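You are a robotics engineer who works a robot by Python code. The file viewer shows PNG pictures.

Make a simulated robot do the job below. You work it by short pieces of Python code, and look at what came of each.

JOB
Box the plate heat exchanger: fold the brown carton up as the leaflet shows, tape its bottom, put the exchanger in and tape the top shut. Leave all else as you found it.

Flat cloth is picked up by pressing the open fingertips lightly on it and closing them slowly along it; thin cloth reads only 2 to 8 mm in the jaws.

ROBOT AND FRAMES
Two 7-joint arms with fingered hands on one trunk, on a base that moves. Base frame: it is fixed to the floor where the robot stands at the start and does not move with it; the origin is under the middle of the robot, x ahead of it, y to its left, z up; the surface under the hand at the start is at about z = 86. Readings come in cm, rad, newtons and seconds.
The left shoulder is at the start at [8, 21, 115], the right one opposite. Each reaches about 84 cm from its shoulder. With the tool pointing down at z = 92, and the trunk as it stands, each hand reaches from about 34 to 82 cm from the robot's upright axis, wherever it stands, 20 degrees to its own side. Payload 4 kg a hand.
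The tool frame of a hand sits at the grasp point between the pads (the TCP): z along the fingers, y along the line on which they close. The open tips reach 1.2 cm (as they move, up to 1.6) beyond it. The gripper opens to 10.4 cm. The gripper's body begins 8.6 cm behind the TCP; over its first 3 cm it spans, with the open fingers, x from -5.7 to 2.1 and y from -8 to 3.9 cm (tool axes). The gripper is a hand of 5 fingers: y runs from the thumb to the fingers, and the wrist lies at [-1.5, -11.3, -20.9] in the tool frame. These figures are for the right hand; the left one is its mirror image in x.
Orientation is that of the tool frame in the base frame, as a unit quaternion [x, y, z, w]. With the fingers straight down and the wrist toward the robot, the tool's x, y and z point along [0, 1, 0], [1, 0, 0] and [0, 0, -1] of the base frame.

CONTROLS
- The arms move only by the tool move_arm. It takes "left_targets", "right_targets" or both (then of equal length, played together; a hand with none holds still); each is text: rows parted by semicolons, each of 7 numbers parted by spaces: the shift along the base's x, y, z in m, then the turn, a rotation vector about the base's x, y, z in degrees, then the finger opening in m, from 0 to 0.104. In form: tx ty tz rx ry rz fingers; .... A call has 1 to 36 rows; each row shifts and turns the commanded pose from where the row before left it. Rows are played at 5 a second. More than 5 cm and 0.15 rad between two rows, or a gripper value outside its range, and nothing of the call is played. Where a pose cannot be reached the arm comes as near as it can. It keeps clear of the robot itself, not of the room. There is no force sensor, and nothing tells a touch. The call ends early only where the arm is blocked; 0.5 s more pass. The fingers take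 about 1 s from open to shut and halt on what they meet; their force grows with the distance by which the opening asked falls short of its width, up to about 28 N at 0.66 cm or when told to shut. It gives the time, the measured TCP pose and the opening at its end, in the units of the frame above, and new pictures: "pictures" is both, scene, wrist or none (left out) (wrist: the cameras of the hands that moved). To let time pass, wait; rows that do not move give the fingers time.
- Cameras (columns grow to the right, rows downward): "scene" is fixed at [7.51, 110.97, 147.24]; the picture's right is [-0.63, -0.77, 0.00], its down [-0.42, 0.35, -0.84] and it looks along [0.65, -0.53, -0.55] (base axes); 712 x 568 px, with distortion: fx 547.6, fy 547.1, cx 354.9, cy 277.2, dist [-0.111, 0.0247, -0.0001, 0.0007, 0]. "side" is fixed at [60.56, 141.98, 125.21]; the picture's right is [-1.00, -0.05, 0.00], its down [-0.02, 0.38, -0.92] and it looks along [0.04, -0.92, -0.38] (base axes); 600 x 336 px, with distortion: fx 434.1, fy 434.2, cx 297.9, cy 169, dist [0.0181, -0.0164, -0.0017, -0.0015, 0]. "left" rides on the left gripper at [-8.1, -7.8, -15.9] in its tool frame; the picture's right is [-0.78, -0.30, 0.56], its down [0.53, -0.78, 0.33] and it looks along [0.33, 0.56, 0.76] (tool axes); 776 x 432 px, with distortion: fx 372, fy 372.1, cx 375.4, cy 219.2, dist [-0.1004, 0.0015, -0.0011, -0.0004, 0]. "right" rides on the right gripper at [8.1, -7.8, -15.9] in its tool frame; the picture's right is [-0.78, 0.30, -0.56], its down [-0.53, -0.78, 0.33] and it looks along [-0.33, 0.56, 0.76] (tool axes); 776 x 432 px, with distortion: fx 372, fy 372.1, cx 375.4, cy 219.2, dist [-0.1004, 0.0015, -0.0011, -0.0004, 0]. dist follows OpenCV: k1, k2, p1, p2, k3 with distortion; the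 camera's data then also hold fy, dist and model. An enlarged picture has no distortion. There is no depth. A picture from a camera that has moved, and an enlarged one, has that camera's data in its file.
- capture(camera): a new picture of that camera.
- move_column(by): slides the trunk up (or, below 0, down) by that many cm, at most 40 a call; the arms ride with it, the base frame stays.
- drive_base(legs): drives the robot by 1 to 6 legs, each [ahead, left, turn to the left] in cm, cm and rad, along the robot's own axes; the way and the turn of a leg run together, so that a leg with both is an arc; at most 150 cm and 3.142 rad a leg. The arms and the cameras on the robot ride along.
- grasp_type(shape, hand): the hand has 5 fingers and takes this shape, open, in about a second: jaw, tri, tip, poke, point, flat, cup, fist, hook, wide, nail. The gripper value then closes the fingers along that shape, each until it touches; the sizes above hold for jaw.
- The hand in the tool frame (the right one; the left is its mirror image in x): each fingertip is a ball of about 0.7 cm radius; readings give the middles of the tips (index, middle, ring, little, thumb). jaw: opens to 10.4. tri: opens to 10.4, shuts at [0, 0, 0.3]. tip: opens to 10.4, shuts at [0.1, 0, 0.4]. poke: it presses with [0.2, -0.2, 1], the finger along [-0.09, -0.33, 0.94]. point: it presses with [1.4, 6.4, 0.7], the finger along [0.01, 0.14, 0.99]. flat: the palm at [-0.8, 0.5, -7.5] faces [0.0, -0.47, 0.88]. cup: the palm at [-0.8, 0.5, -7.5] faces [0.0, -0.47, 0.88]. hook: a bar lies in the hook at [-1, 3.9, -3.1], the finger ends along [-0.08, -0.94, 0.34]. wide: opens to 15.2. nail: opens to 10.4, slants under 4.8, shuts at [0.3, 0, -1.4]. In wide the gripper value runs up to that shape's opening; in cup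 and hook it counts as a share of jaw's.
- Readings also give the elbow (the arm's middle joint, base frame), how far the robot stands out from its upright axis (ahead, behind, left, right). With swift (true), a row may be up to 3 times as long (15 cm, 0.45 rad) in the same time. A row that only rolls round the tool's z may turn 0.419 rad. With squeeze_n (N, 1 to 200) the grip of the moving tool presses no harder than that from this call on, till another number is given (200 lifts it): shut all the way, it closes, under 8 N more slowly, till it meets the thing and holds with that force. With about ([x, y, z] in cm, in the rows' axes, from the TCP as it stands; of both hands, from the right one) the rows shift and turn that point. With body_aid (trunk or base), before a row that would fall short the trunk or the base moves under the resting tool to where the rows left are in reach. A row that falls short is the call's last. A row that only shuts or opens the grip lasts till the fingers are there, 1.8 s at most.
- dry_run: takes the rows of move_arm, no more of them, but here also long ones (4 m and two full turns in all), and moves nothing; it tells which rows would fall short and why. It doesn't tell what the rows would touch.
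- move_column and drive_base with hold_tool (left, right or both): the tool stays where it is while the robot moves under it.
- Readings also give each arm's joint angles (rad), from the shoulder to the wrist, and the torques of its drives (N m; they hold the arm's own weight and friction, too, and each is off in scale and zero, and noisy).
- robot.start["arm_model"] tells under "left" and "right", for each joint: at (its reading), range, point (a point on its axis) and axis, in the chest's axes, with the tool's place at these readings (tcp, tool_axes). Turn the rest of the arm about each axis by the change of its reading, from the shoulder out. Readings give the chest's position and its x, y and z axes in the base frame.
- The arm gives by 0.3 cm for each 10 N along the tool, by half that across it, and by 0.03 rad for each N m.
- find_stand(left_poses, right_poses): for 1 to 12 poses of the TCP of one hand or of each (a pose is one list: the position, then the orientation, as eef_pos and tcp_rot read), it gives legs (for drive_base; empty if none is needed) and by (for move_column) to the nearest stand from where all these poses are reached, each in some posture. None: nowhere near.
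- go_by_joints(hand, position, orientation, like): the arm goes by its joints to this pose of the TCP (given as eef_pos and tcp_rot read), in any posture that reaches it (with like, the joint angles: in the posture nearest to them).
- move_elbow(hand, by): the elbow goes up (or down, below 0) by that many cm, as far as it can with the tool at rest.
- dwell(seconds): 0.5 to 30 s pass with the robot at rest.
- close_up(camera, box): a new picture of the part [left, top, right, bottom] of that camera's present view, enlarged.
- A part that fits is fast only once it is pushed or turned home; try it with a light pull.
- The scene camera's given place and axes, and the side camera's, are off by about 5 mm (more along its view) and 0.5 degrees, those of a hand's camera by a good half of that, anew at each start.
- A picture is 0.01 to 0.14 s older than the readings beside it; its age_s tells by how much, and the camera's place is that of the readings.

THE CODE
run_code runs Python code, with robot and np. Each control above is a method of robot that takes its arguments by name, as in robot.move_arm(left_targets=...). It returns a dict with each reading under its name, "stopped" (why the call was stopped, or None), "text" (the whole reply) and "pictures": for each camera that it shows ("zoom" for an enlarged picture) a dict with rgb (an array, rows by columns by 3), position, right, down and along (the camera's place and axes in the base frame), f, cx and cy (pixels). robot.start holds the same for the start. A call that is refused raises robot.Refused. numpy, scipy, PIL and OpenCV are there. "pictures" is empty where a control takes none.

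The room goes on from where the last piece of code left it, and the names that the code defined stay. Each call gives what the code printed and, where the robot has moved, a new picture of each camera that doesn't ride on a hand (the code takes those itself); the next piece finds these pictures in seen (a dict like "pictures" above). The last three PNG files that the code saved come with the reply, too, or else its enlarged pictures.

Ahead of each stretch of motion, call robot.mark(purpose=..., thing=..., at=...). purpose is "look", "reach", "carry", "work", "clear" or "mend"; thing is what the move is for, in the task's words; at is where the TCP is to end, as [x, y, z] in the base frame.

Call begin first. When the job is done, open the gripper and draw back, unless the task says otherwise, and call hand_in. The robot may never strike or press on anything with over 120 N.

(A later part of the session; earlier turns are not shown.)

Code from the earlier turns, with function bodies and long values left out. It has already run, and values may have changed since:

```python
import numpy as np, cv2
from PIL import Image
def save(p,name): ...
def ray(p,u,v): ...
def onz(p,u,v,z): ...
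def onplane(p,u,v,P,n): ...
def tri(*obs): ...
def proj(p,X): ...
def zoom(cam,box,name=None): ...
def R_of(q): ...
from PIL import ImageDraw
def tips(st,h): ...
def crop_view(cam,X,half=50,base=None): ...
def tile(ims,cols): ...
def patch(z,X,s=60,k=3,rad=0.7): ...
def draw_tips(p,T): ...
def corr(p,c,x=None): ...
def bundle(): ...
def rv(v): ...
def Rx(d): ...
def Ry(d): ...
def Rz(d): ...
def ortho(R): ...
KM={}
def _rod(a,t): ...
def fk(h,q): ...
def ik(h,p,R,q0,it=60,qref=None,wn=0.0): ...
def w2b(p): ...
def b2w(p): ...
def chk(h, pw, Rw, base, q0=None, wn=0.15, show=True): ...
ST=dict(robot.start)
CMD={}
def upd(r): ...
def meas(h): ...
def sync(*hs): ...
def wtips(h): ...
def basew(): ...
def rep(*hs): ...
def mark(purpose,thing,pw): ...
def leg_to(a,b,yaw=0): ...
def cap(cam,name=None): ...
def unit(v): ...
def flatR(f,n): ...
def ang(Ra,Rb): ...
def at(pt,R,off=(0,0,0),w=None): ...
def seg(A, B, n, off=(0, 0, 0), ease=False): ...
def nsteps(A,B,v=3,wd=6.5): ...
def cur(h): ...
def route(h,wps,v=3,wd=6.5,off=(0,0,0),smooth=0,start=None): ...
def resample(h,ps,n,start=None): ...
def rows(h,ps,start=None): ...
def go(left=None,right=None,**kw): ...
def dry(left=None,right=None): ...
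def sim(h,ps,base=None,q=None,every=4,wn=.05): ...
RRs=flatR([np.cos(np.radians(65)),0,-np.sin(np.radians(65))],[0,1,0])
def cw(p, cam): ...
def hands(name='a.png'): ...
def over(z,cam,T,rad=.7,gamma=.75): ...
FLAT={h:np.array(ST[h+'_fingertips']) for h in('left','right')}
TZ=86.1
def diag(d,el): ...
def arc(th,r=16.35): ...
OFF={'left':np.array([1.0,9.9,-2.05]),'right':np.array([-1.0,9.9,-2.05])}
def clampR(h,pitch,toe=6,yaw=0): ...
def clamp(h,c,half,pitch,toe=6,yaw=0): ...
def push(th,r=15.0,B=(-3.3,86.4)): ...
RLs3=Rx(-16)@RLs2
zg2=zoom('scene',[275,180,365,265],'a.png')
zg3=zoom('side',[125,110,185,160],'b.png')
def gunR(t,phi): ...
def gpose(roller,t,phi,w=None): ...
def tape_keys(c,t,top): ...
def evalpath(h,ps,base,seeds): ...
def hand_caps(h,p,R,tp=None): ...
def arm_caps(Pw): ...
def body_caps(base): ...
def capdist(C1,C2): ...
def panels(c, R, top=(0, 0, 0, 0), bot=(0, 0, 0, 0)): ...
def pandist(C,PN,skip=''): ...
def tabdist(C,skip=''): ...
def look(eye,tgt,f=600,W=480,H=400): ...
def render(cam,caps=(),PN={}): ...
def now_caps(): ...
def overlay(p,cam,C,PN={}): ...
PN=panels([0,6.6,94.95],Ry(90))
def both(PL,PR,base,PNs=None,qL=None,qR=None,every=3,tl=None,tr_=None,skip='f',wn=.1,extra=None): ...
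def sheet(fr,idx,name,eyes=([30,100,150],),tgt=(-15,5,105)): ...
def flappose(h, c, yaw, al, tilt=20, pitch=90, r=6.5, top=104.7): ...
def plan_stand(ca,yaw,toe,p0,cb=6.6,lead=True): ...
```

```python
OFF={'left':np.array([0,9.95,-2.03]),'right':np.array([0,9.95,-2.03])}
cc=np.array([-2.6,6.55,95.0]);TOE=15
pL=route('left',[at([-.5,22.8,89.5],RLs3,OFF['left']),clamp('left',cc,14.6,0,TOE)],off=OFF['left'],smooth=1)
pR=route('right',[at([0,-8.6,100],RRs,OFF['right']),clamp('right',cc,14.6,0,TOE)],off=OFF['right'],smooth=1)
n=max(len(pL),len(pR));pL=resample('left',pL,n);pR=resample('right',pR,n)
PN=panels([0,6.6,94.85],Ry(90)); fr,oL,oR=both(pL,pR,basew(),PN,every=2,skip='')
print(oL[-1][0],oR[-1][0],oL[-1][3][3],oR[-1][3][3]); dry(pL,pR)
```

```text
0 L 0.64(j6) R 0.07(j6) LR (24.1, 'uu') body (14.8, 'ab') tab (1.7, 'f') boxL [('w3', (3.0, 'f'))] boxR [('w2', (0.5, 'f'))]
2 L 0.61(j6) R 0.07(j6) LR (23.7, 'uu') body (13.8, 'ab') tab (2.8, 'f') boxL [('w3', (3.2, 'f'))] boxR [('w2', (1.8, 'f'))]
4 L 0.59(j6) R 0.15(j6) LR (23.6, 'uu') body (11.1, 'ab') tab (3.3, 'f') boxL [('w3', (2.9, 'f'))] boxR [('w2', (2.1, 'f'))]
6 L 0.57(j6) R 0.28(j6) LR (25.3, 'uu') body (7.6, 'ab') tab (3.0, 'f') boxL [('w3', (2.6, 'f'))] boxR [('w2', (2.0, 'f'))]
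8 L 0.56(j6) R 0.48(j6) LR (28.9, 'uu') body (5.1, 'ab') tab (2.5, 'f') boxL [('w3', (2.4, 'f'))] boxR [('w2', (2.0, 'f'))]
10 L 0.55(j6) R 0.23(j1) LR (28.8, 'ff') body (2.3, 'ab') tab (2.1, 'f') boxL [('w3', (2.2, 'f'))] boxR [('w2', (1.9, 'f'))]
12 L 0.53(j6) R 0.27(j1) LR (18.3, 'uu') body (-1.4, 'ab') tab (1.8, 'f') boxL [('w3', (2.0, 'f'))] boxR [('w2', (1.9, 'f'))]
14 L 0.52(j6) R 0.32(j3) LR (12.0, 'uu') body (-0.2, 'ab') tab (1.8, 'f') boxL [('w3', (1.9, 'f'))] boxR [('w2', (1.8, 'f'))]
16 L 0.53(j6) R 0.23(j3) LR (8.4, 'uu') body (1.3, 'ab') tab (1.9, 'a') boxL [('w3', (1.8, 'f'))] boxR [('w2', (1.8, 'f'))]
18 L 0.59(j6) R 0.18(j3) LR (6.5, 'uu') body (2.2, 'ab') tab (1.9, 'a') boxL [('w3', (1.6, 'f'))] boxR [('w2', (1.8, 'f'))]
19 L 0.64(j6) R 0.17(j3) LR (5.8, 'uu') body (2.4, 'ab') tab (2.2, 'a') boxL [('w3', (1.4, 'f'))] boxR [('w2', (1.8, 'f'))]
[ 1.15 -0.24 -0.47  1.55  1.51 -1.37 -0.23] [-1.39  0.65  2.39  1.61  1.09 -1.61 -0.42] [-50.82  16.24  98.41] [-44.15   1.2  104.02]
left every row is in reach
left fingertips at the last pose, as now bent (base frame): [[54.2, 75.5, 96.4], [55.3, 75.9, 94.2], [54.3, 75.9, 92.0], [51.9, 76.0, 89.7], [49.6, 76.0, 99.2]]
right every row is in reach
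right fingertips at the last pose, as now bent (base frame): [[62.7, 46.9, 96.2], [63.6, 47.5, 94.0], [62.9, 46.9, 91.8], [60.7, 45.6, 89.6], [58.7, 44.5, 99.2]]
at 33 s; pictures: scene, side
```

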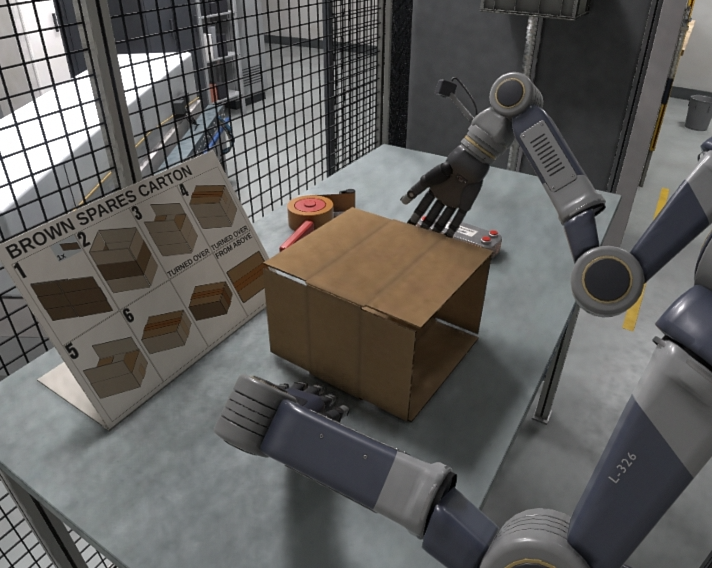

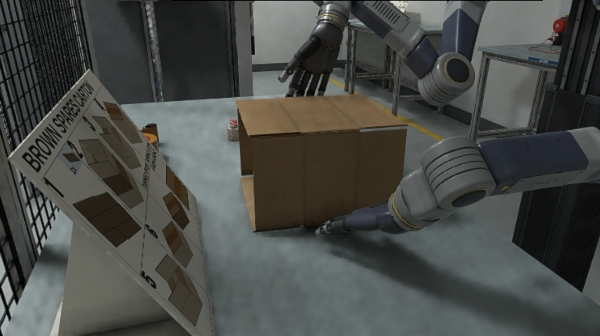

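```python
cc=np.array([-2.4,6.55,94.9]);P0=7
pL=route('left',[at([-.5,22.8,89.8],RLs3,OFF['left']),clamp('left',cc,14.4,P0,TOE)],off=OFF['left'],smooth=1)
pR=route('right',[at([0,-8.6,100],RRs,OFF['right']),clamp('right',cc,14.4,P0,TOE)],off=OFF['right'],smooth=1)
mark('reach','brown carton',pR[-1][0])
go(pL,pR); rep(); print(wtips('left'),wtips('right'))
zs3=zoom('scene',[230,150,530,420],'a.png'); za=zoom('side',[220,80,440,245],'b.png'); pl4,pr4=hands('c.png')
```

```text
left [-12.    16.89  96.48] w 0.01 dev [-0.44  0.17  0.46] rot [0.03 0.17 0.61] 
   q [ 1.56 -0.36 -0.72  1.69  1.24 -1.51 -0.07] elbow [-48.05  11.9   99.59] tq [-0.25 -0.13 -0.89  5.85  1.79 -0.06 -0.26]
right [-11.68  -3.97  96.1 ] w 0.03 dev [-0.12 -0.35  0.08] rot [ 0.34  0.08 -0.03] 
   q [-1.77 -0.96  0.7   1.72  1.12  0.52  1.28] elbow [-42.64 -43.48 111.05] tq [-0.02 -5.14  3.67  4.9  -0.25  1.07 -0.08]
t 37.9 base [-54.11   3.06 127.12   0.11] stopped None
[[-3.4  21.16 96.57]
 [-2.35 21.21 94.22]
 [-3.56 21.56 92.28]
 [-6.24 22.25 90.21]
 [-7.2  22.87 99.91]] [[-2.96 -8.21 96.1 ]
 [-2.07 -8.27 93.75]
 [-3.14 -8.48 91.7 ]
 [-5.86 -9.3  89.84]
 [-6.83 -9.84 99.61]]
at 38 s; pictures: scene, side, a.png, b.png, c.png
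```

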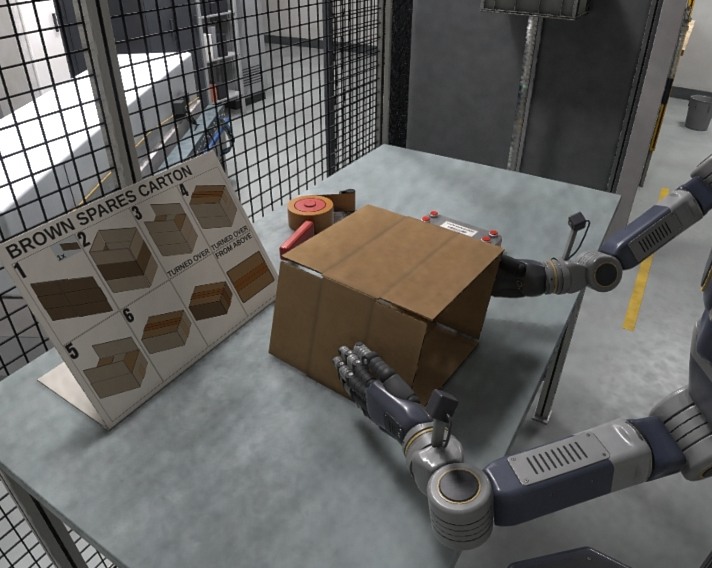

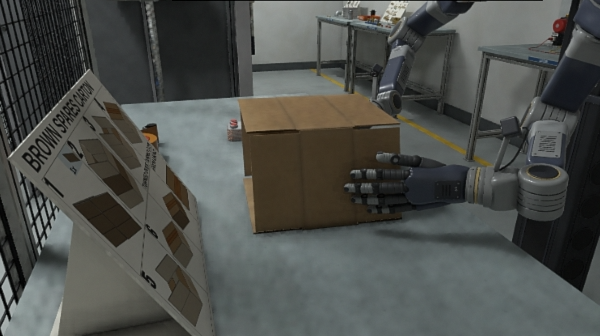

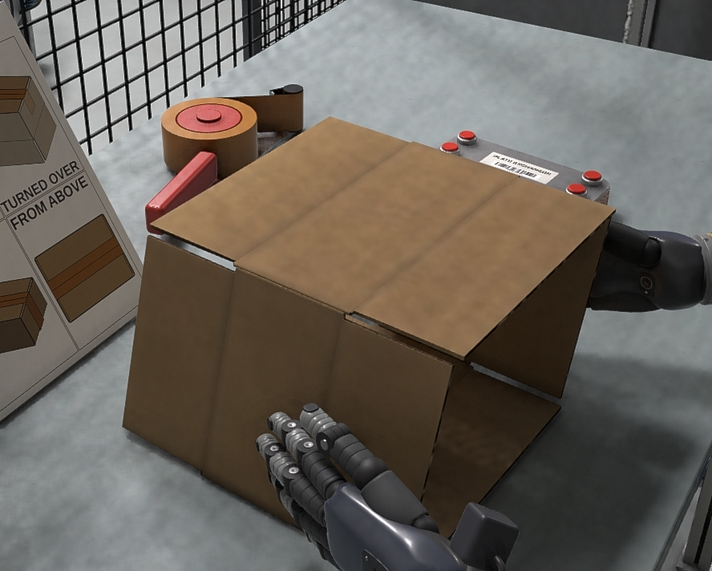

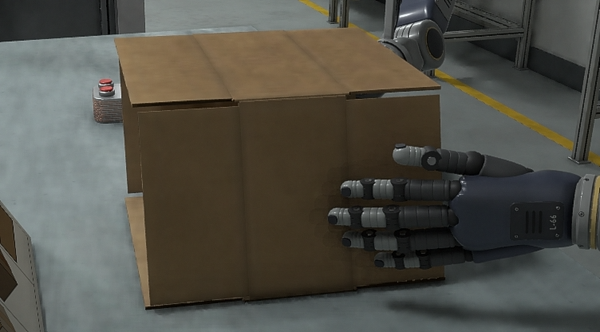

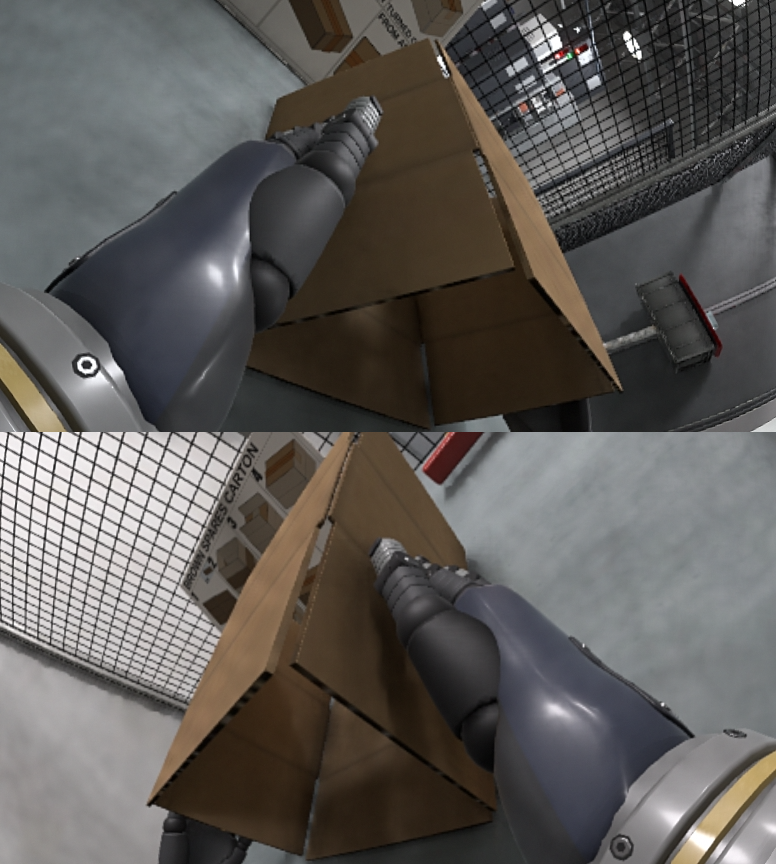

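```python
qs=cw(zs3,'scene');qd=cw(za,'side')
for a,b in [((331,117),(114,39)),((152,226),(132,103)),((615,210),(354,28)),((466,357),(441,86)),((123,429),(146,306))]: print(tri((qs,*a),(qd,*b)))
print(onz(qs,560,406,86.4),onz(qd,146,306,86.4))
print(onz(qs,331,117,103.0))
```

```text
(array([ 12.66,  -9.4 , 102.89]), array([0.04, 0.04]))
(array([ 13.36,  14.02, 102.95]), array([0.06, 0.06]))
(array([-14.37,  -8.71, 102.76]), array([0.12, 0.12]))
(array([-13.9 ,  14.89, 102.94]), array([0.02, 0.02]))
(array([13.47, 19.25, 86.5 ]), array([0.14, 0.14]))
[-14.3   -3.43  86.4 ] [13.49 18.85 86.4 ]
[ 12.59  -9.29 103.  ]
at 38 s; pictures: none, as the robot has not moved
```

```python
Bh=(-4.25,86.4)
def rpush(th,r,gap=0):
    t=np.radians(th); o=1.05+gap
    P_=[-1.2,Bh[0]-r*np.cos(t)-o*np.sin(t),Bh[1]+r*np.sin(t)-o*np.cos(t)]
    return at(P_,Rx(-(th-90)*.85)@clampR('right',10,18),OFF['right'])
RLk=Rx(-24)@clampR('left',24,22); Lk=at([-1.5,21.0,91.0],RLk,OFF['left']); print(Lk[0]+FLAT['left']@RLk.T)
Lfar=at([-3,39,95],clampR('left',10,15),OFF['left'])
ths=[80,86,92,98,104,110,115,120,126,132,138,143,147,150,150,150]
rs=np.interp(ths,[80,105,150],[14.3,14.3,13])
pR=seg(cur('right'),rpush(75,14.3,.6),5,OFF['right'])+[rpush(t,r) for t,r in zip(ths,rs)]
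pL=seg(cur('left'),Lk,6,OFF['left'])+[Lk]*5+seg(Lk,Lfar,7,OFF['left'])+[Lfar]*3
print(len(pL),len(pR))
def lying(th,A=19.75):
    t=np.radians(th);d=np.array([0,-np.cos(t),np.sin(t)])*16.9;A_=np.array([-14,A,86.4]);B_=np.array([-14,A-24,86.4]);e=np.array([27.2,0,0])
    return {'AD':(A_,e,d),'BC':(B_,e,d),'CD':(B_+d,e,A_-B_)}
fr,oL,oR=both(pL,pR,basew(),[lying(t) for t in [73]*5+ths],every=2,skip='')
sheet(fr,[5,10,14,20],'a.png',eyes=([90,0,120],),tgt=(-10,8,98)); dry(pL,pR)
```

```text
[[-1.52 21.52 92.12]
 [-1.48 20.18 90.17]
 [-2.99 20.23 88.34]
 [-6.06 20.5  86.91]
 [-4.06 25.33 95.13]]
21 21
0 L 0.44(j1) R 0.16(j1) LR (27.4, 'ff') body (2.9, 'ab') tab (2.4, 'f') boxL [('AD', (1.7, 'f'))] boxR [('BC', (-0.3, 'f'))]
2 L 0.56(j6) R 0.20(j1) LR (27.8, 'ff') body (5.7, 'ab') tab (1.4, 'f') boxL [('AD', (0.9, 'f'))] boxR [('BC', (-0.1, 'f'))]
4 L 0.53(j6) R 0.20(j2) LR (28.5, 'ff') body (8.4, 'ab') tab (0.2, 'f') boxL [('AD', (0.2, 'f'))] boxR [('BC', (0.1, 'f'))]
6 L 0.51(j6) R 0.24(j1) LR (26.1, 'ff') body (9.8, 'ab') tab (-0.4, 'f') boxL [('AD', (-0.3, 'f'))] boxR [('BC', (0.1, 'f'))]
8 L 0.51(j6) R 0.22(j1) LR (23.8, 'ff') body (9.8, 'ab') tab (-0.4, 'f') boxL [('AD', (-0.8, 'f'))] boxR [('BC', (0.1, 'f'))]
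10 L 0.51(j6) R 0.24(j1) LR (21.3, 'ff') body (9.8, 'ab') tab (-0.4, 'f') boxL [('AD', (-0.9, 'f'))] boxR [('BC', (0.2, 'f'))]
12 L 0.45(j6) R 0.38(j1) LR (23.2, 'ff') body (10.8, 'ab') tab (0.8, 'f') boxL [('AD', (1.5, 'f'))] boxR [('BC', (0.2, 'f'))]
14 L 0.40(j6) R 0.51(j1) LR (25.1, 'ff') body (12.4, 'ab') tab (1.8, 'f') boxL [('AD', (2.3, 'f'))] boxR [('BC', (0.2, 'f'))]
16 L 0.36(j6) R 0.59(j1) LR (24.7, 'uc') body (11.8, 'ab') tab (2.7, 'f') boxL [('AD', (2.5, 'f'))] boxR [('BC', (0.1, 'f'))]
18 L 0.35(j6) R 0.65(j1) LR (23.4, 'uc') body (11.0, 'ab') tab (3.2, 'f') boxL [('AD', (3.5, 'f'))] boxR [('BC', (0.0, 'f'))]
20 L 0.34(j6) R 0.71(j1) LR (23.4, 'uc') body (11.1, 'ab') tab (3.2, 'f') boxL [('AD', (3.5, 'f'))] boxR [('BC', (0.0, 'f'))]
left every row is in reach
left fingertips at the last pose, as now bent (base frame): [[49.1, 92.6, 96.5], [49.9, 92.9, 94.1], [48.5, 92.8, 92.1], [45.7, 92.8, 90.3], [45.1, 93.2, 100.0]]
right every row is in reach
right fingertips at the last pose, as now bent (base frame): [[59.7, 62.6, 94.6], [61.0, 61.0, 93.2], [60.3, 59.0, 92.1], [58.2, 56.4, 91.7], [55.8, 63.2, 98.4]]
at 38 s; pictures: scene, side, a.png
```

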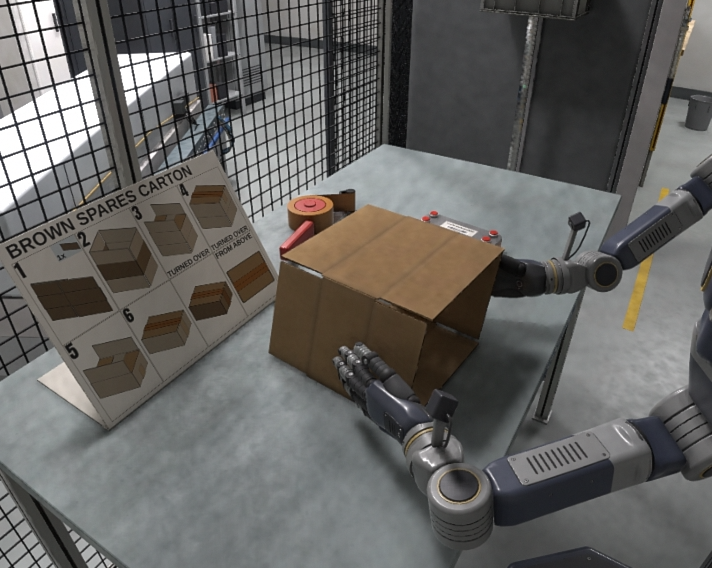

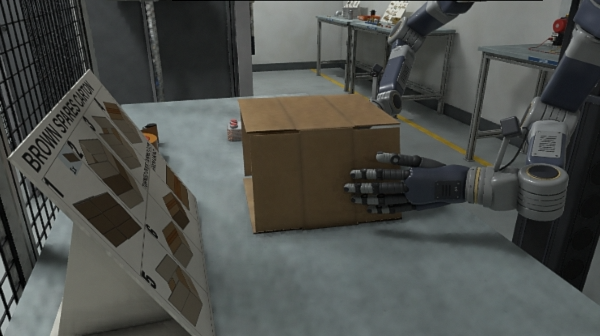

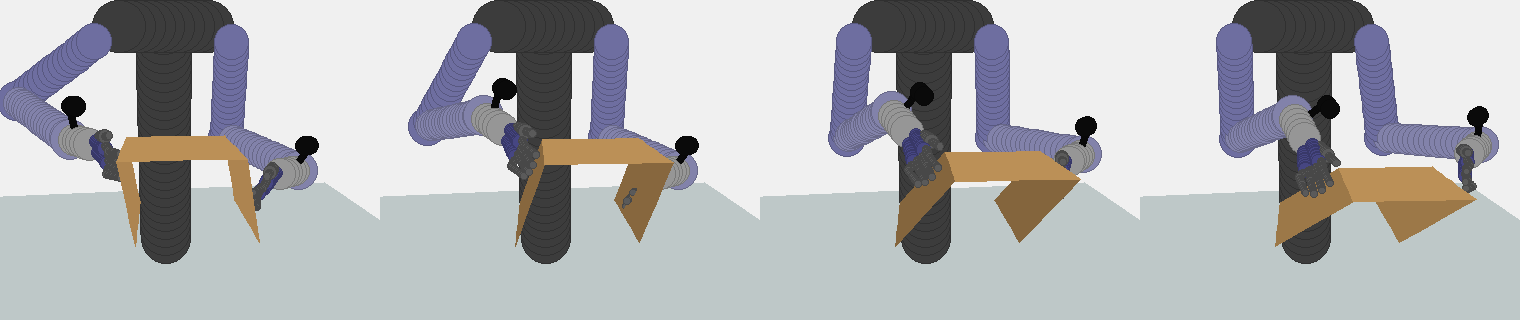

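```python
Lk=at([-1.2,21.8,92.0],RLk,OFF['left'])
pL=seg(cur('left'),Lk,6,OFF['left'])+[Lk]*5+seg(Lk,Lfar,7,OFF['left'])+[Lfar]*3
mark('work','brown carton',pR[-1][0])
go(pL,pR); rep(); print(wtips('right'))
zs2=zoom('scene',[170,180,530,450],'a.png'); za=zoom('side',[220,80,440,265],'b.png')
```

```text
left [-12.49  34.79  96.75] w 0.01 dev [-0.4   0.02  0.15] rot [-0.15  0.27  0.21] 
   q [ 1.56  0.23 -0.7   1.35  1.58 -1.58  0.07] elbow [-47.63  29.51  97.5 ] tq [-0.12  5.66  1.4   6.25  1.68 -0.02 -0.18]
right [-10.24   9.73  92.92] w 9.59 dev [ 0.26 -0.38  0.99] rot [-0.57 -2.96 -0.57] 
   q [-1.59  0.02  0.91  1.85 -0.31 -0.94  1.21] elbow [-47.97 -18.73  96.93] tq [-2.27  3.07 -1.75 -0.01  1.9  -1.63  0.01]
t 43.4 base [-54.3    3.13 126.99   0.11] stopped None
[[-1.33  6.92 96.25]
 [-0.56  5.18 94.69]
 [-2.03  3.65 93.23]
 [-4.55  1.42 93.07]
 [-5.26  8.74 99.6 ]]
at 43 s; pictures: scene, side, a.png, b.png
```

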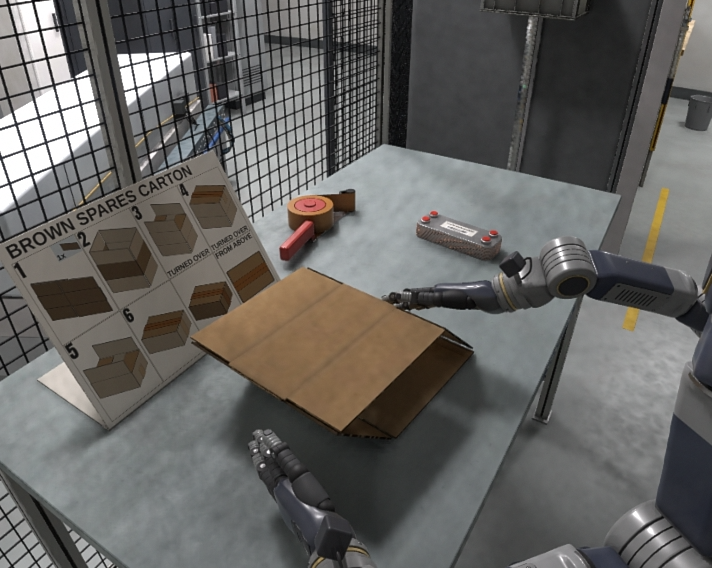

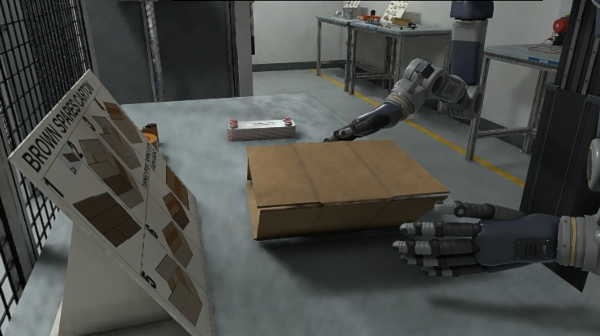

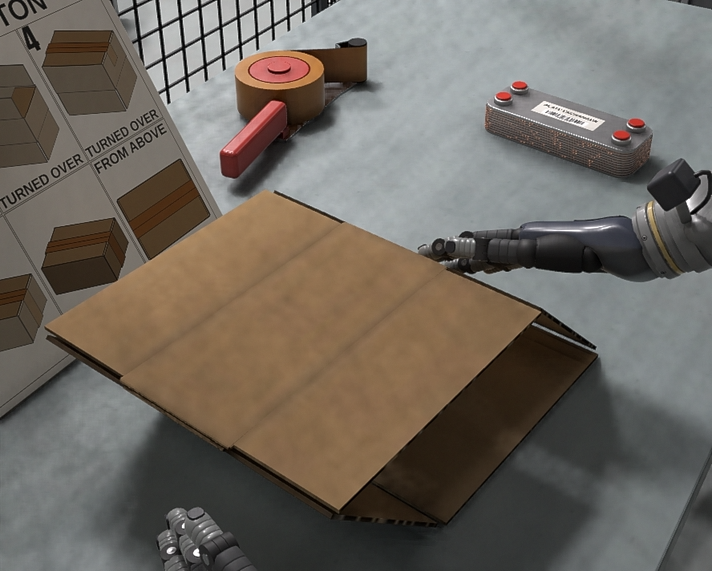

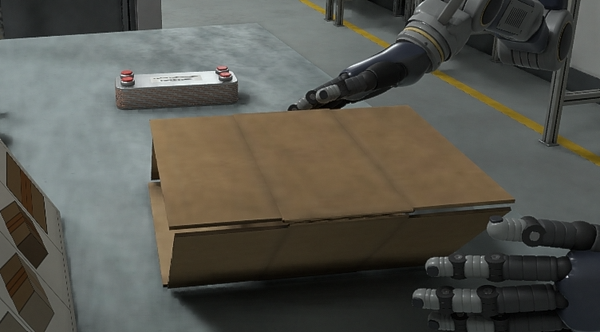

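```python
qs=cw(zs2,'scene');qd=cw(za,'side')
for a,b in [((267,193),(151,121)),((45,327),(169,225)),((541,312),(408,106)),((342,511),(515,201))]: print(tri((qs,*a),(qd,*b)))
print(onz(qs,598,355,86.4),onz(qs,447,523,86.4),onz(qd,163,285,86.4))
hands('a.png');
```

```text
(array([12.98,  9.62, 98.53]), array([0.01, 0.01]))
(array([14.35, 32.94, 98.78]), array([0.02, 0.02]))
(array([-14.06,  11.04,  98.65]), array([0.05, 0.05]))
(array([-12.91,  34.2 ,  98.48]), array([0.03, 0.03]))
[-14.69  -0.87  86.4 ] [-13.47  22.35  86.4 ] [13.73 21.03 86.4 ]
at 43 s; pictures: a.png
```

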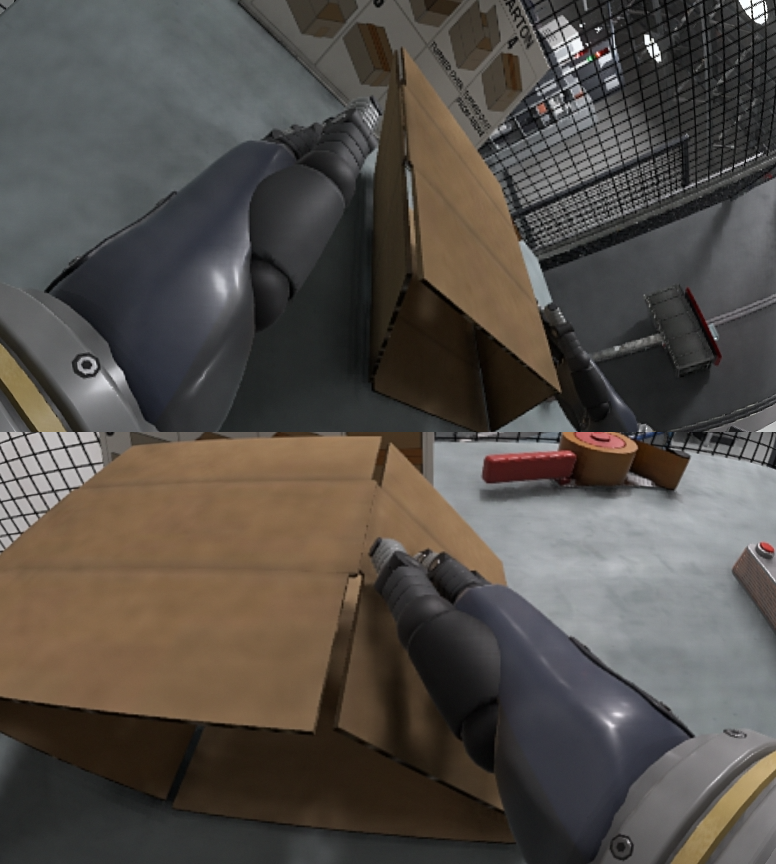

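```python
zgun=zoom('right',[460,0,710,80],'c.png')
p,R,w=cur('right'); up=np.array([0,-.35,1.0])
go(None,[(p+up*.5,R,w),(p+up,R,w)]); rep('right')
upd(robot.dwell(seconds=6)); rep('right')
Bh=(-1.75,86.4)
pR=seg(cur('right'),rpush(128,11.8),2,OFF['right'])+[rpush(t,r) for t,r in zip(np.arange(122,85,-6),np.linspace(11.5,9.2,7))]
pR+=seg(pR[-1],clamp('right',[-2.6,8,94.9],15,P0,TOE),4,OFF['right'])
pL=route('left',[clamp('left',[-2.6,9,94.9],17.5,P0,TOE)],off=OFF['left']); pL=[cur('left')]*4+resample('left',pL,len(pR)-4)
mark('clear','brown carton',pR[-1][0])
go(pL,pR); rep(); print(wtips('right'))
zs2=zoom('scene',[230,150,530,420],'a.png'); za=zoom('side',[220,80,440,245],'b.png')
```

```text
right [-10.58   9.59  93.38] w 9.59 dev [-0.08 -0.17  0.45] rot [-0.44 -1.53 -0.17] 
   q [-1.58  0.03  0.91  1.87 -0.27 -0.98  1.16] elbow [-47.79 -18.22  97.22] tq [-0.71  3.56 -0.4   4.08  0.65 -0.2  -0.02]
t 44.3 base [-54.22   3.09 127.01   0.11] stopped None
right [-10.56   9.78  93.  ] w 9.59 dev [-0.06  0.02  0.07] rot [-0.01 -0.19 -0.02] 
   q [-1.57  0.03  0.92  1.87 -0.24 -0.99  1.15] elbow [-47.89 -18.15  97.02] tq [-0.37  3.74  0.24  6.62 -0.12  1.05 -0.12]
t 50.3 base [-54.19   3.12 127.02   0.11] stopped None
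Traceback (most recent call last):
  File "code48", line 11, in <module>
    go(pL,pR); rep(); print(wtips('right'))
    ~~^^^^^^^
  File "code17", line 51, in go
    assert all(np.linalg.norm(b[0]-a[0])<4.95 and ang(a[1],b[1])<8.55 for a,b in zip(f,f[1:])),'step too long '+h
           ~~~^^^^^^^^^^^^^^^^^^^^^^^^^^^^^^^^^^^^^^^^^^^^^^^^^^^^^^^^^^^^^^^^^^^^^^^^^^^^^^^^
AssertionError: step too long right
at 50 s; pictures: scene, side, c.png
```

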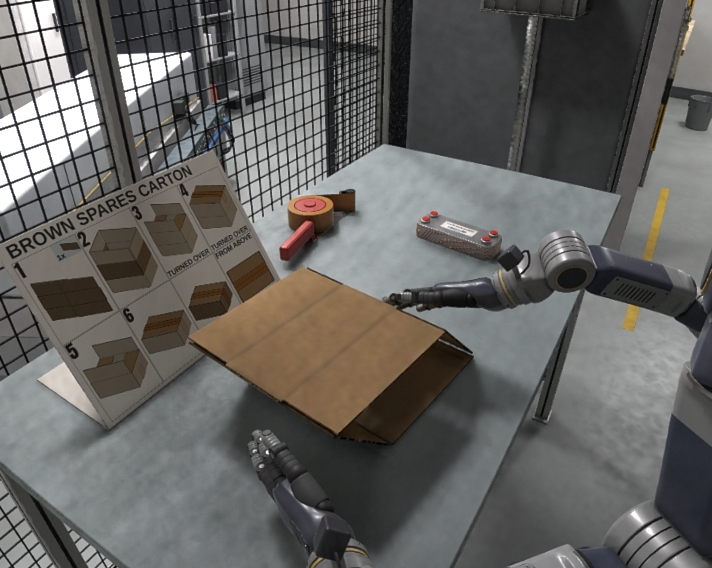

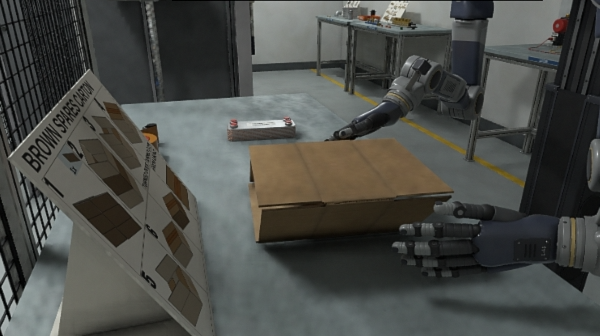

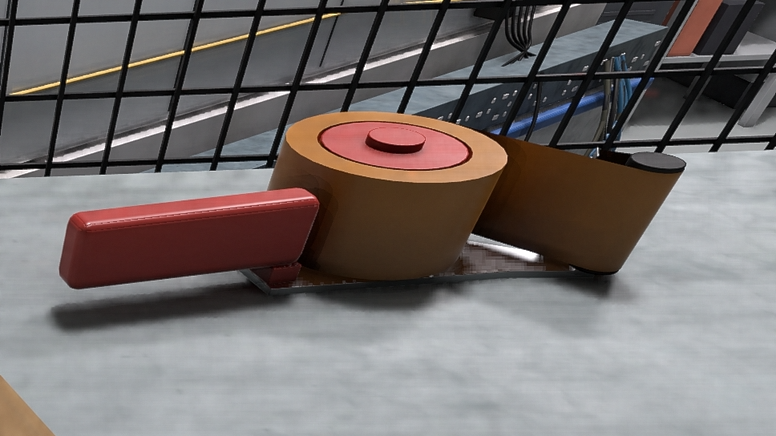

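```python
_go=go
def go(left=None,right=None,**kw):
    P_={h:p for h,p in(('left',left),('right',right)) if p}
    n=max(len(p) for p in P_.values())
    P_={h:[cur(h)]+(p if len(p)==n else resample(h,p,n)) for h,p in P_.items()};O={h:[] for h in P_}
    for i in range(n):
        k=max(nsteps(p[i],p[i+1],4.8,8.3) for p in P_.values())
        for h,p in P_.items(): O[h]+=seg(p[i],p[i+1],k)
    return _go(O.get('left'),O.get('right'),**kw)
q=cw(seen['scene'],'scene'); print(onz(q,473,355,86.4),onz(q,388,445,86.4))
Bh=(-1.0,86.4)
pR=seg(cur('right'),rpush(128,11.3),3,OFF['right'])+[rpush(t,r) for t,r in zip(np.arange(122,85,-6),np.linspace(11.2,9.2,7))]
pR+=seg(pR[-1],clamp('right',[-2.6,8.5,94.9],15,P0,TOE),4,OFF['right'])
pL=route('left',[clamp('left',[-2.6,10,94.9],17.5,P0,TOE)],off=OFF['left']); pL=[cur('left')]*6+resample('left',pL,len(pR)-6)
mark('clear','brown carton',pR[-1][0])
go(pL,pR); rep(); print(wtips('right'))
zs2=zoom('scene',[230,150,530,420],'a.png'); za=zoom('side',[220,80,440,245],'b.png')
```

```text
[-14.89  -0.01  86.4 ] [-13.21  24.14  86.4 ]
left [-12.06  23.57  96.24] w 0.01 dev [-0.3   0.31  0.22] rot [ 0.1   0.39 -0.22] 
   q [ 1.53 -0.13 -0.69  1.58  1.4  -1.54 -0.  ] elbow [-48.01  18.92  97.42] tq [-0.1   1.78  0.17  6.21  1.72 -0.07 -0.18]
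right [-11.84  -2.31  96.05] w 9.59 dev [-0.08 -0.05  0.03] rot [ 0.21  0.28 -0.08] 
   q [-1.61 -0.81  0.74  1.74  0.84  0.35  1.41] elbow [-46.76 -40.67 107.38] tq [-0.6  -3.77  3.36  5.98 -0.24  1.4  -0.12]
t 54.0 base [-54.14   3.06 127.02   0.11] stopped None
[[-3.02 -6.87 96.13]
 [-2.05 -6.66 93.66]
 [-3.33 -6.91 91.76]
 [-6.05 -7.66 89.78]
 [-6.98 -8.18 99.56]]
at 54 s; pictures: scene, side, a.png, b.png
```

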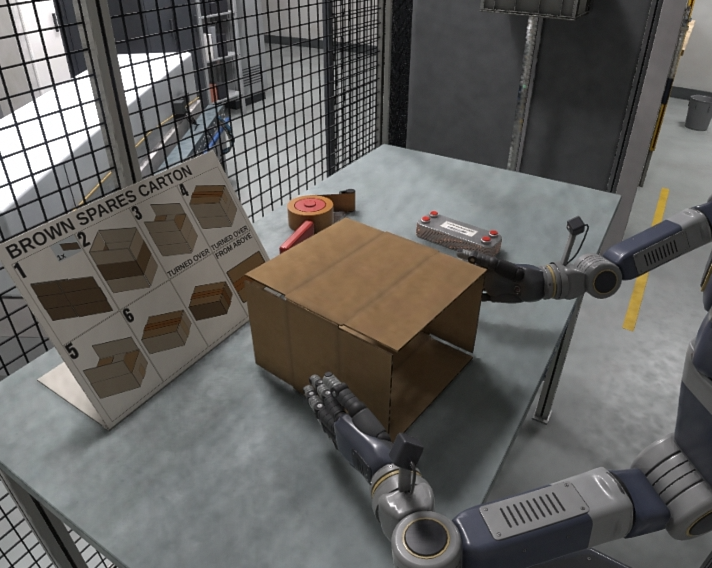

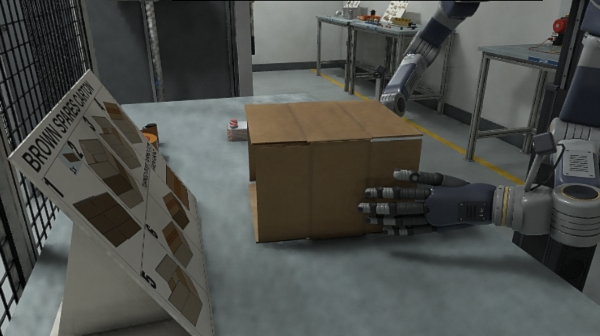

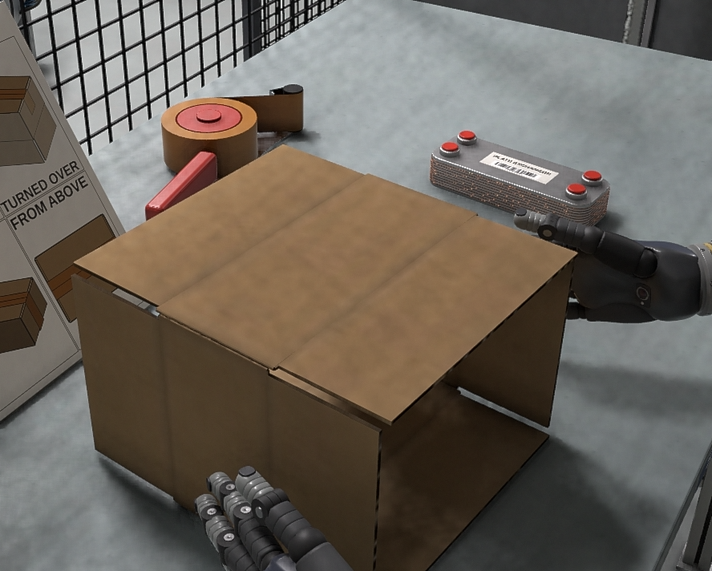

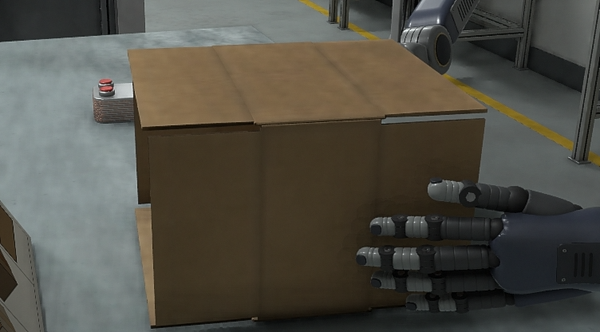

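```python
qs=cw(zs2,'scene');qd=cw(za,'side')
for a,b in [((283,145),(127,49)),((74,263),(142,127)),((576,257),(391,39)),((391,421),(486,109)),((96,450),(152,325))]: print(tri((qs,*a),(qd,*b)))
print(onz(qs,550,435,86.4),onz(qd,152,325,86.4)); print(wtips('left'))
q=cw(zgun,'right')
qg=cw(zg2,'scene')
print('roller',tri((q,657,161),(qg,560,73),(cw(zg3,'side'),279,96)),'hub',tri((q,396,134),(qg,289,157)),'tip',tri((q,598,148),(qg,485,78),(cw(zg3,'side'),217,116)))
```

```text
(array([ 12.09,  -1.25, 103.73]), array([0.02, 0.02]))
(array([ 13.55,  22.02, 103.68]), array([0.03, 0.03]))
(array([-15.04,   0.56, 103.59]), array([0.18, 0.18]))
(array([-13.58,  23.64, 103.63]), array([0.01, 0.01]))
(array([13.4 , 22.43, 86.6 ]), array([0.1, 0.1]))
[-15.14   0.35  86.4 ] [13.39 21.95 86.4 ]
[[-3.42 27.71 96.21]
 [-2.4  27.92 93.83]
 [-3.61 28.01 91.9 ]
 [-6.25 28.86 89.95]
 [-7.16 29.48 99.66]]
roller (array([ 33.5 , -32.72,  91.67]), array([0.14, 0.11, 0.03])) hub (array([ 36.79, -21.  ,  92.  ]), array([0.09, 0.09])) tip (array([ 35.71, -31.05,  91.53]), array([0.1, 0.1, 0. ]))
at 54 s; pictures: none, as the robot has not moved
```

```python
CMD['left']=(CMD['left'][0]+[-.36,.19,.16],CMD['left'][1]); CMD['right']=(CMD['right'][0]+[-.04,-.1,.08],CMD['right'][1])
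cc=np.array([-3.1,11.4,94.9]);YW=-3.5
PP={h:route(h,[clamp(h,cc,13.6,P0,TOE,YW)],v=2,off=OFF[h]) for h in OFF}
n=max(len(p) for p in PP.values())
for h in PP: PP[h]=resample(h,PP[h],n); PP[h]+=seg(PP[h][-1],clamp(h,cc,12.45,P0,TOE,YW),3)
mark('reach','brown carton',PP['right'][-1][0])
go(PP['left'],PP['right']); rep(); print(wtips('left'),wtips('right'))
za=zoom('side',[220,80,440,245],'b.png'); hands('c.png')
def stand_path(c0,c1,h0,h1,yaw0,yaw1,p0,p1,half,n=14,lift=0):
    PP={h:[] for h in OFF}
    for t in np.linspace(0,1,n+1)[1:]:
        s=t*t*(3-2*t)*.4+.6*t; a=np.radians(90*s)
        c=np.array(c0,float)*(1-s)+np.array(c1,float)*s
        c[2]=TZ+max(h0*np.cos(a)+h1*np.sin(a),0)+lift
        for h in PP: PP[h].append(clamp(h,c,half,p0+(p1-p0)*s,TOE,yaw0+(yaw1-yaw0)*s))
    return PP
PP=stand_path(cc,[-4,6,0],8.8,16.0,YW,0,P0,95,12.45,lift=1.0)
b=basew(); both(PP['left'],PP['right'],b,None); dry(PP['left'],PP['right'])
```

```text
left [-11.63  20.21  96.05] w 0.01 dev [0.11 0.05 0.03] rot [0.05 0.16 0.69] 
   q [ 1.48 -0.16 -0.72  1.59  1.38 -1.5  -0.02] elbow [-48.39  18.13  97.5 ] tq [-1.92  0.51 -0.8   6.27  1.41 -0.97 -0.22]
right [-12.64   3.59  95.93] w 0.0 dev [ 0.11 -0.16 -0.09] rot [-0.08  0.07 -0.47] 
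   q [-1.29 -0.51  0.57  1.76  0.82  0.16  1.12] elbow [-51.65 -33.07 101.59] tq [-0.64  0.87  0.82  7.88 -0.32  0.8  -0.24]
t 55.7 base [-54.17   3.09 127.02   0.11] stopped None
[[-2.61 24.14 96.18]
 [-1.73 24.22 93.76]
 [-2.91 24.32 91.68]
 [-5.57 25.23 89.78]
 [-6.48 25.9  99.48]] [[-4.15 -1.6  96.01]
 [-3.25 -1.7  93.62]
 [-4.47 -1.69 91.61]
 [-7.2  -2.17 89.71]
 [-8.2  -2.57 99.49]]
0 L 0.51(j1) R 0.67(j4) LR (23.1, 'ff') body (5.7, 'ab') tab (5.4, 'f') boxL [] boxR []
3 L 0.48(j6) R 0.40(j4) LR (23.1, 'ff') body (11.4, 'ab') tab (11.0, 'f') boxL [] boxR []
6 L 0.36(j6) R 0.19(j6) LR (23.1, 'ff') body (13.2, 'ab') tab (12.0, 'u') boxL [] boxR []
9 L 0.32(j6) R 0.03(j6) LR (23.1, 'ff') body (23.9, 'ab') tab (11.7, 'u') boxL [] boxR []
12 L 0.34(j6) R 0.08(j6) LR (23.1, 'ff') body (27.1, 'ab') tab (16.0, 'u') boxL [] boxR []
13 L 0.35(j6) R 0.12(j6) LR (23.1, 'ff') body (27.4, 'ab') tab (15.6, 'f') boxL [] boxR []
left every row is in reach
left fingertips at the last pose, as now bent (base frame): [[55.6, 73.2, 103.6], [53.4, 72.6, 102.6], [51.2, 72.1, 103.8], [49.1, 72.2, 106.3], [58.3, 75.4, 107.6]]
right every row is in reach
right fingertips at the last pose, as now bent (base frame): [[62.5, 48.7, 103.4], [60.2, 48.1, 102.4], [58.2, 47.5, 103.6], [56.4, 46.3, 106.2], [65.9, 48.4, 107.5]]
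at 56 s; pictures: scene, side, b.png, c.png
```

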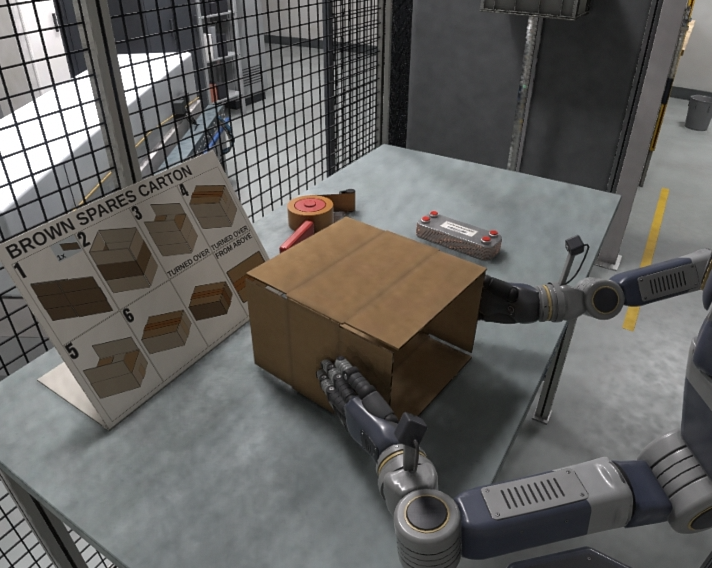

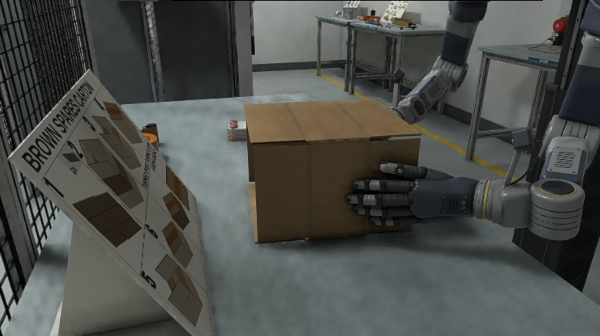

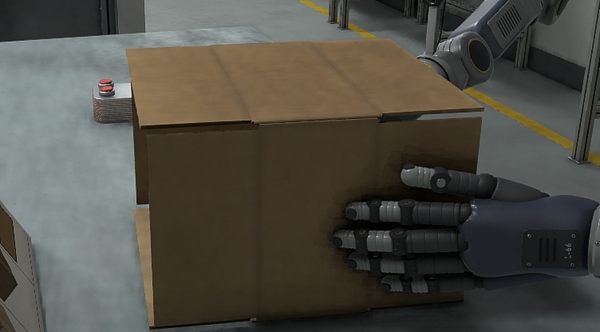

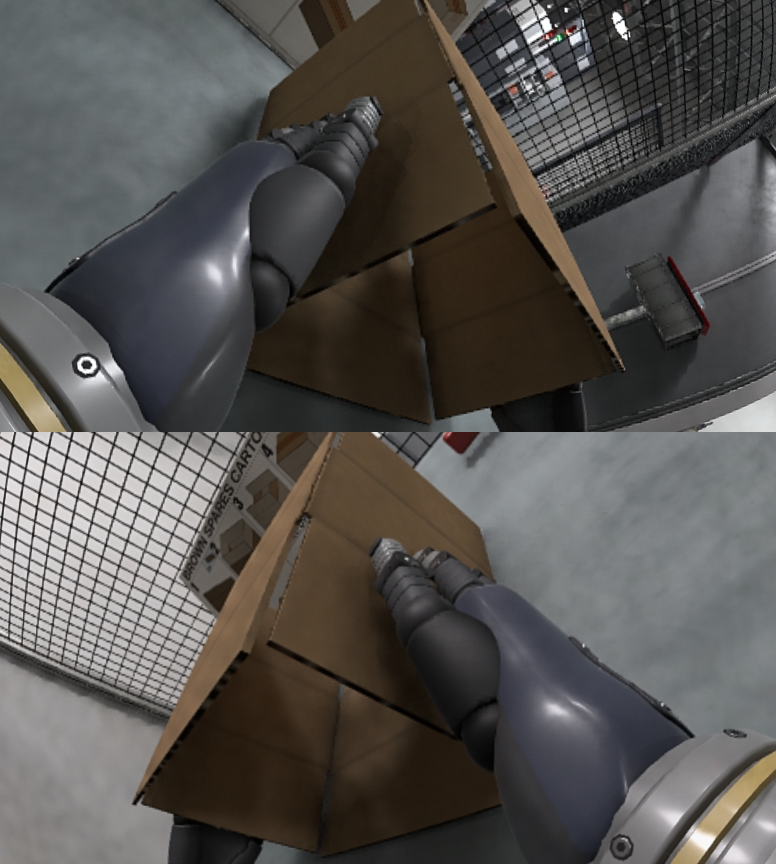

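```python
def column(by):
    c0=ST['chest position'][2]; r=upd(robot.move_column(by=by))
    for h in CMD: CMD[h]=(CMD[h][0]+[0,0,by],CMD[h][1])
    if r['stopped']: print(r['text'])
mark('carry','brown carton',clamp('right',[-4,6,102.4],12.45,96,TOE)[0])
column(8); rep()
PP={h:[] for h in OFF}
for t in np.linspace(0,1,16)[1:]:
    s=t*t*(3-2*t)*.4+.6*t; c=cc*(1-s)+np.array([-4,6,0])*s; c[2]=102.9+.3*s+2.6*np.sin(np.pi*s**1.3)
    for h in PP: PP[h].append(clamp(h,c,12.45,P0+(96-P0)*s,TOE,YW*(1-s)))
dry(PP['left'],PP['right'])
go(PP['left'],PP['right']); rep(); print(wtips('left'),wtips('right'))
zs2=zoom('scene',[230,100,560,450],'a.png'); za=zoom('side',[200,30,460,250],'b.png')
```

```text
left [-11.54  20.19 104.03] w 9.62 dev [0.21 0.03 0.01] rot [0.08 0.5  0.8 ] 
   q [ 1.51 -0.17 -0.73  1.59  1.36 -1.51 -0.02] elbow [-48.17  17.79 105.9 ] tq [-2.11 -0.03 -1.26  6.48  1.77 -1.27 -0.18]
right [-12.63   3.49 103.72] w 9.6 dev [ 0.12 -0.27 -0.3 ] rot [ 0.16  0.12 -0.6 ] 
   q [-1.27 -0.5   0.56  1.76  0.76  0.16  1.17] elbow [-52.01 -32.89 109.71] tq [-1.46  1.89  0.35  8.63 -0.37  0.96 -0.21]
t 57.2 base [-54.18   3.1  134.97   0.11] stopped None
left every row is in reach
left fingertips at the last pose, as now bent (base frame): [[55.5, 73.3, 103.6], [53.3, 72.4, 102.6], [51.3, 72.0, 103.8], [49.2, 72.1, 106.5], [58.3, 75.3, 107.6]]
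right every row is in reach
right fingertips at the last pose, as now bent (base frame): [[62.5, 48.6, 103.5], [60.2, 48.2, 102.6], [58.3, 47.3, 103.8], [56.5, 46.1, 106.4], [66.1, 48.3, 107.6]]
left [ -2.72  14.43 112.17] w 9.62 dev [ 0.32  0.22 -0.21] rot [ 0.91  0.46 -0.08] 
   q [ 0.67  0.93 -0.85  1.34  1.41 -1.8   2.07] elbow [-29.37  39.59 116.01] tq [-1.66  9.8   3.6   5.07  1.75  0.79  0.03]
right [ -2.78  -2.41 112.05] w 9.6 dev [ 0.26 -0.19 -0.33] rot [-0.68  0.03  0.04] 
   q [ 0.15  0.73 -0.16  1.38  0.91 -2.03  2.03] elbow [-27.8  -20.86 111.55] tq [-1.13 11.9   1.33  5.75  1.42  0.48  0.02]
t 60.7 base [-53.85   3.07 134.97   0.11] stopped None
[[ -2.6   19.18 103.37]
 [ -4.87  18.82 102.58]
 [ -6.98  19.14 103.72]
 [ -8.91  19.84 106.37]
 [  0.78  20.44 107.44]] [[ -2.51  -7.16 103.19]
 [ -4.72  -7.07 102.49]
 [ -6.95  -7.21 103.52]
 [ -8.89  -7.85 106.18]
 [  0.87  -8.31 107.33]]
at 61 s; pictures: scene, side, a.png, b.png
```

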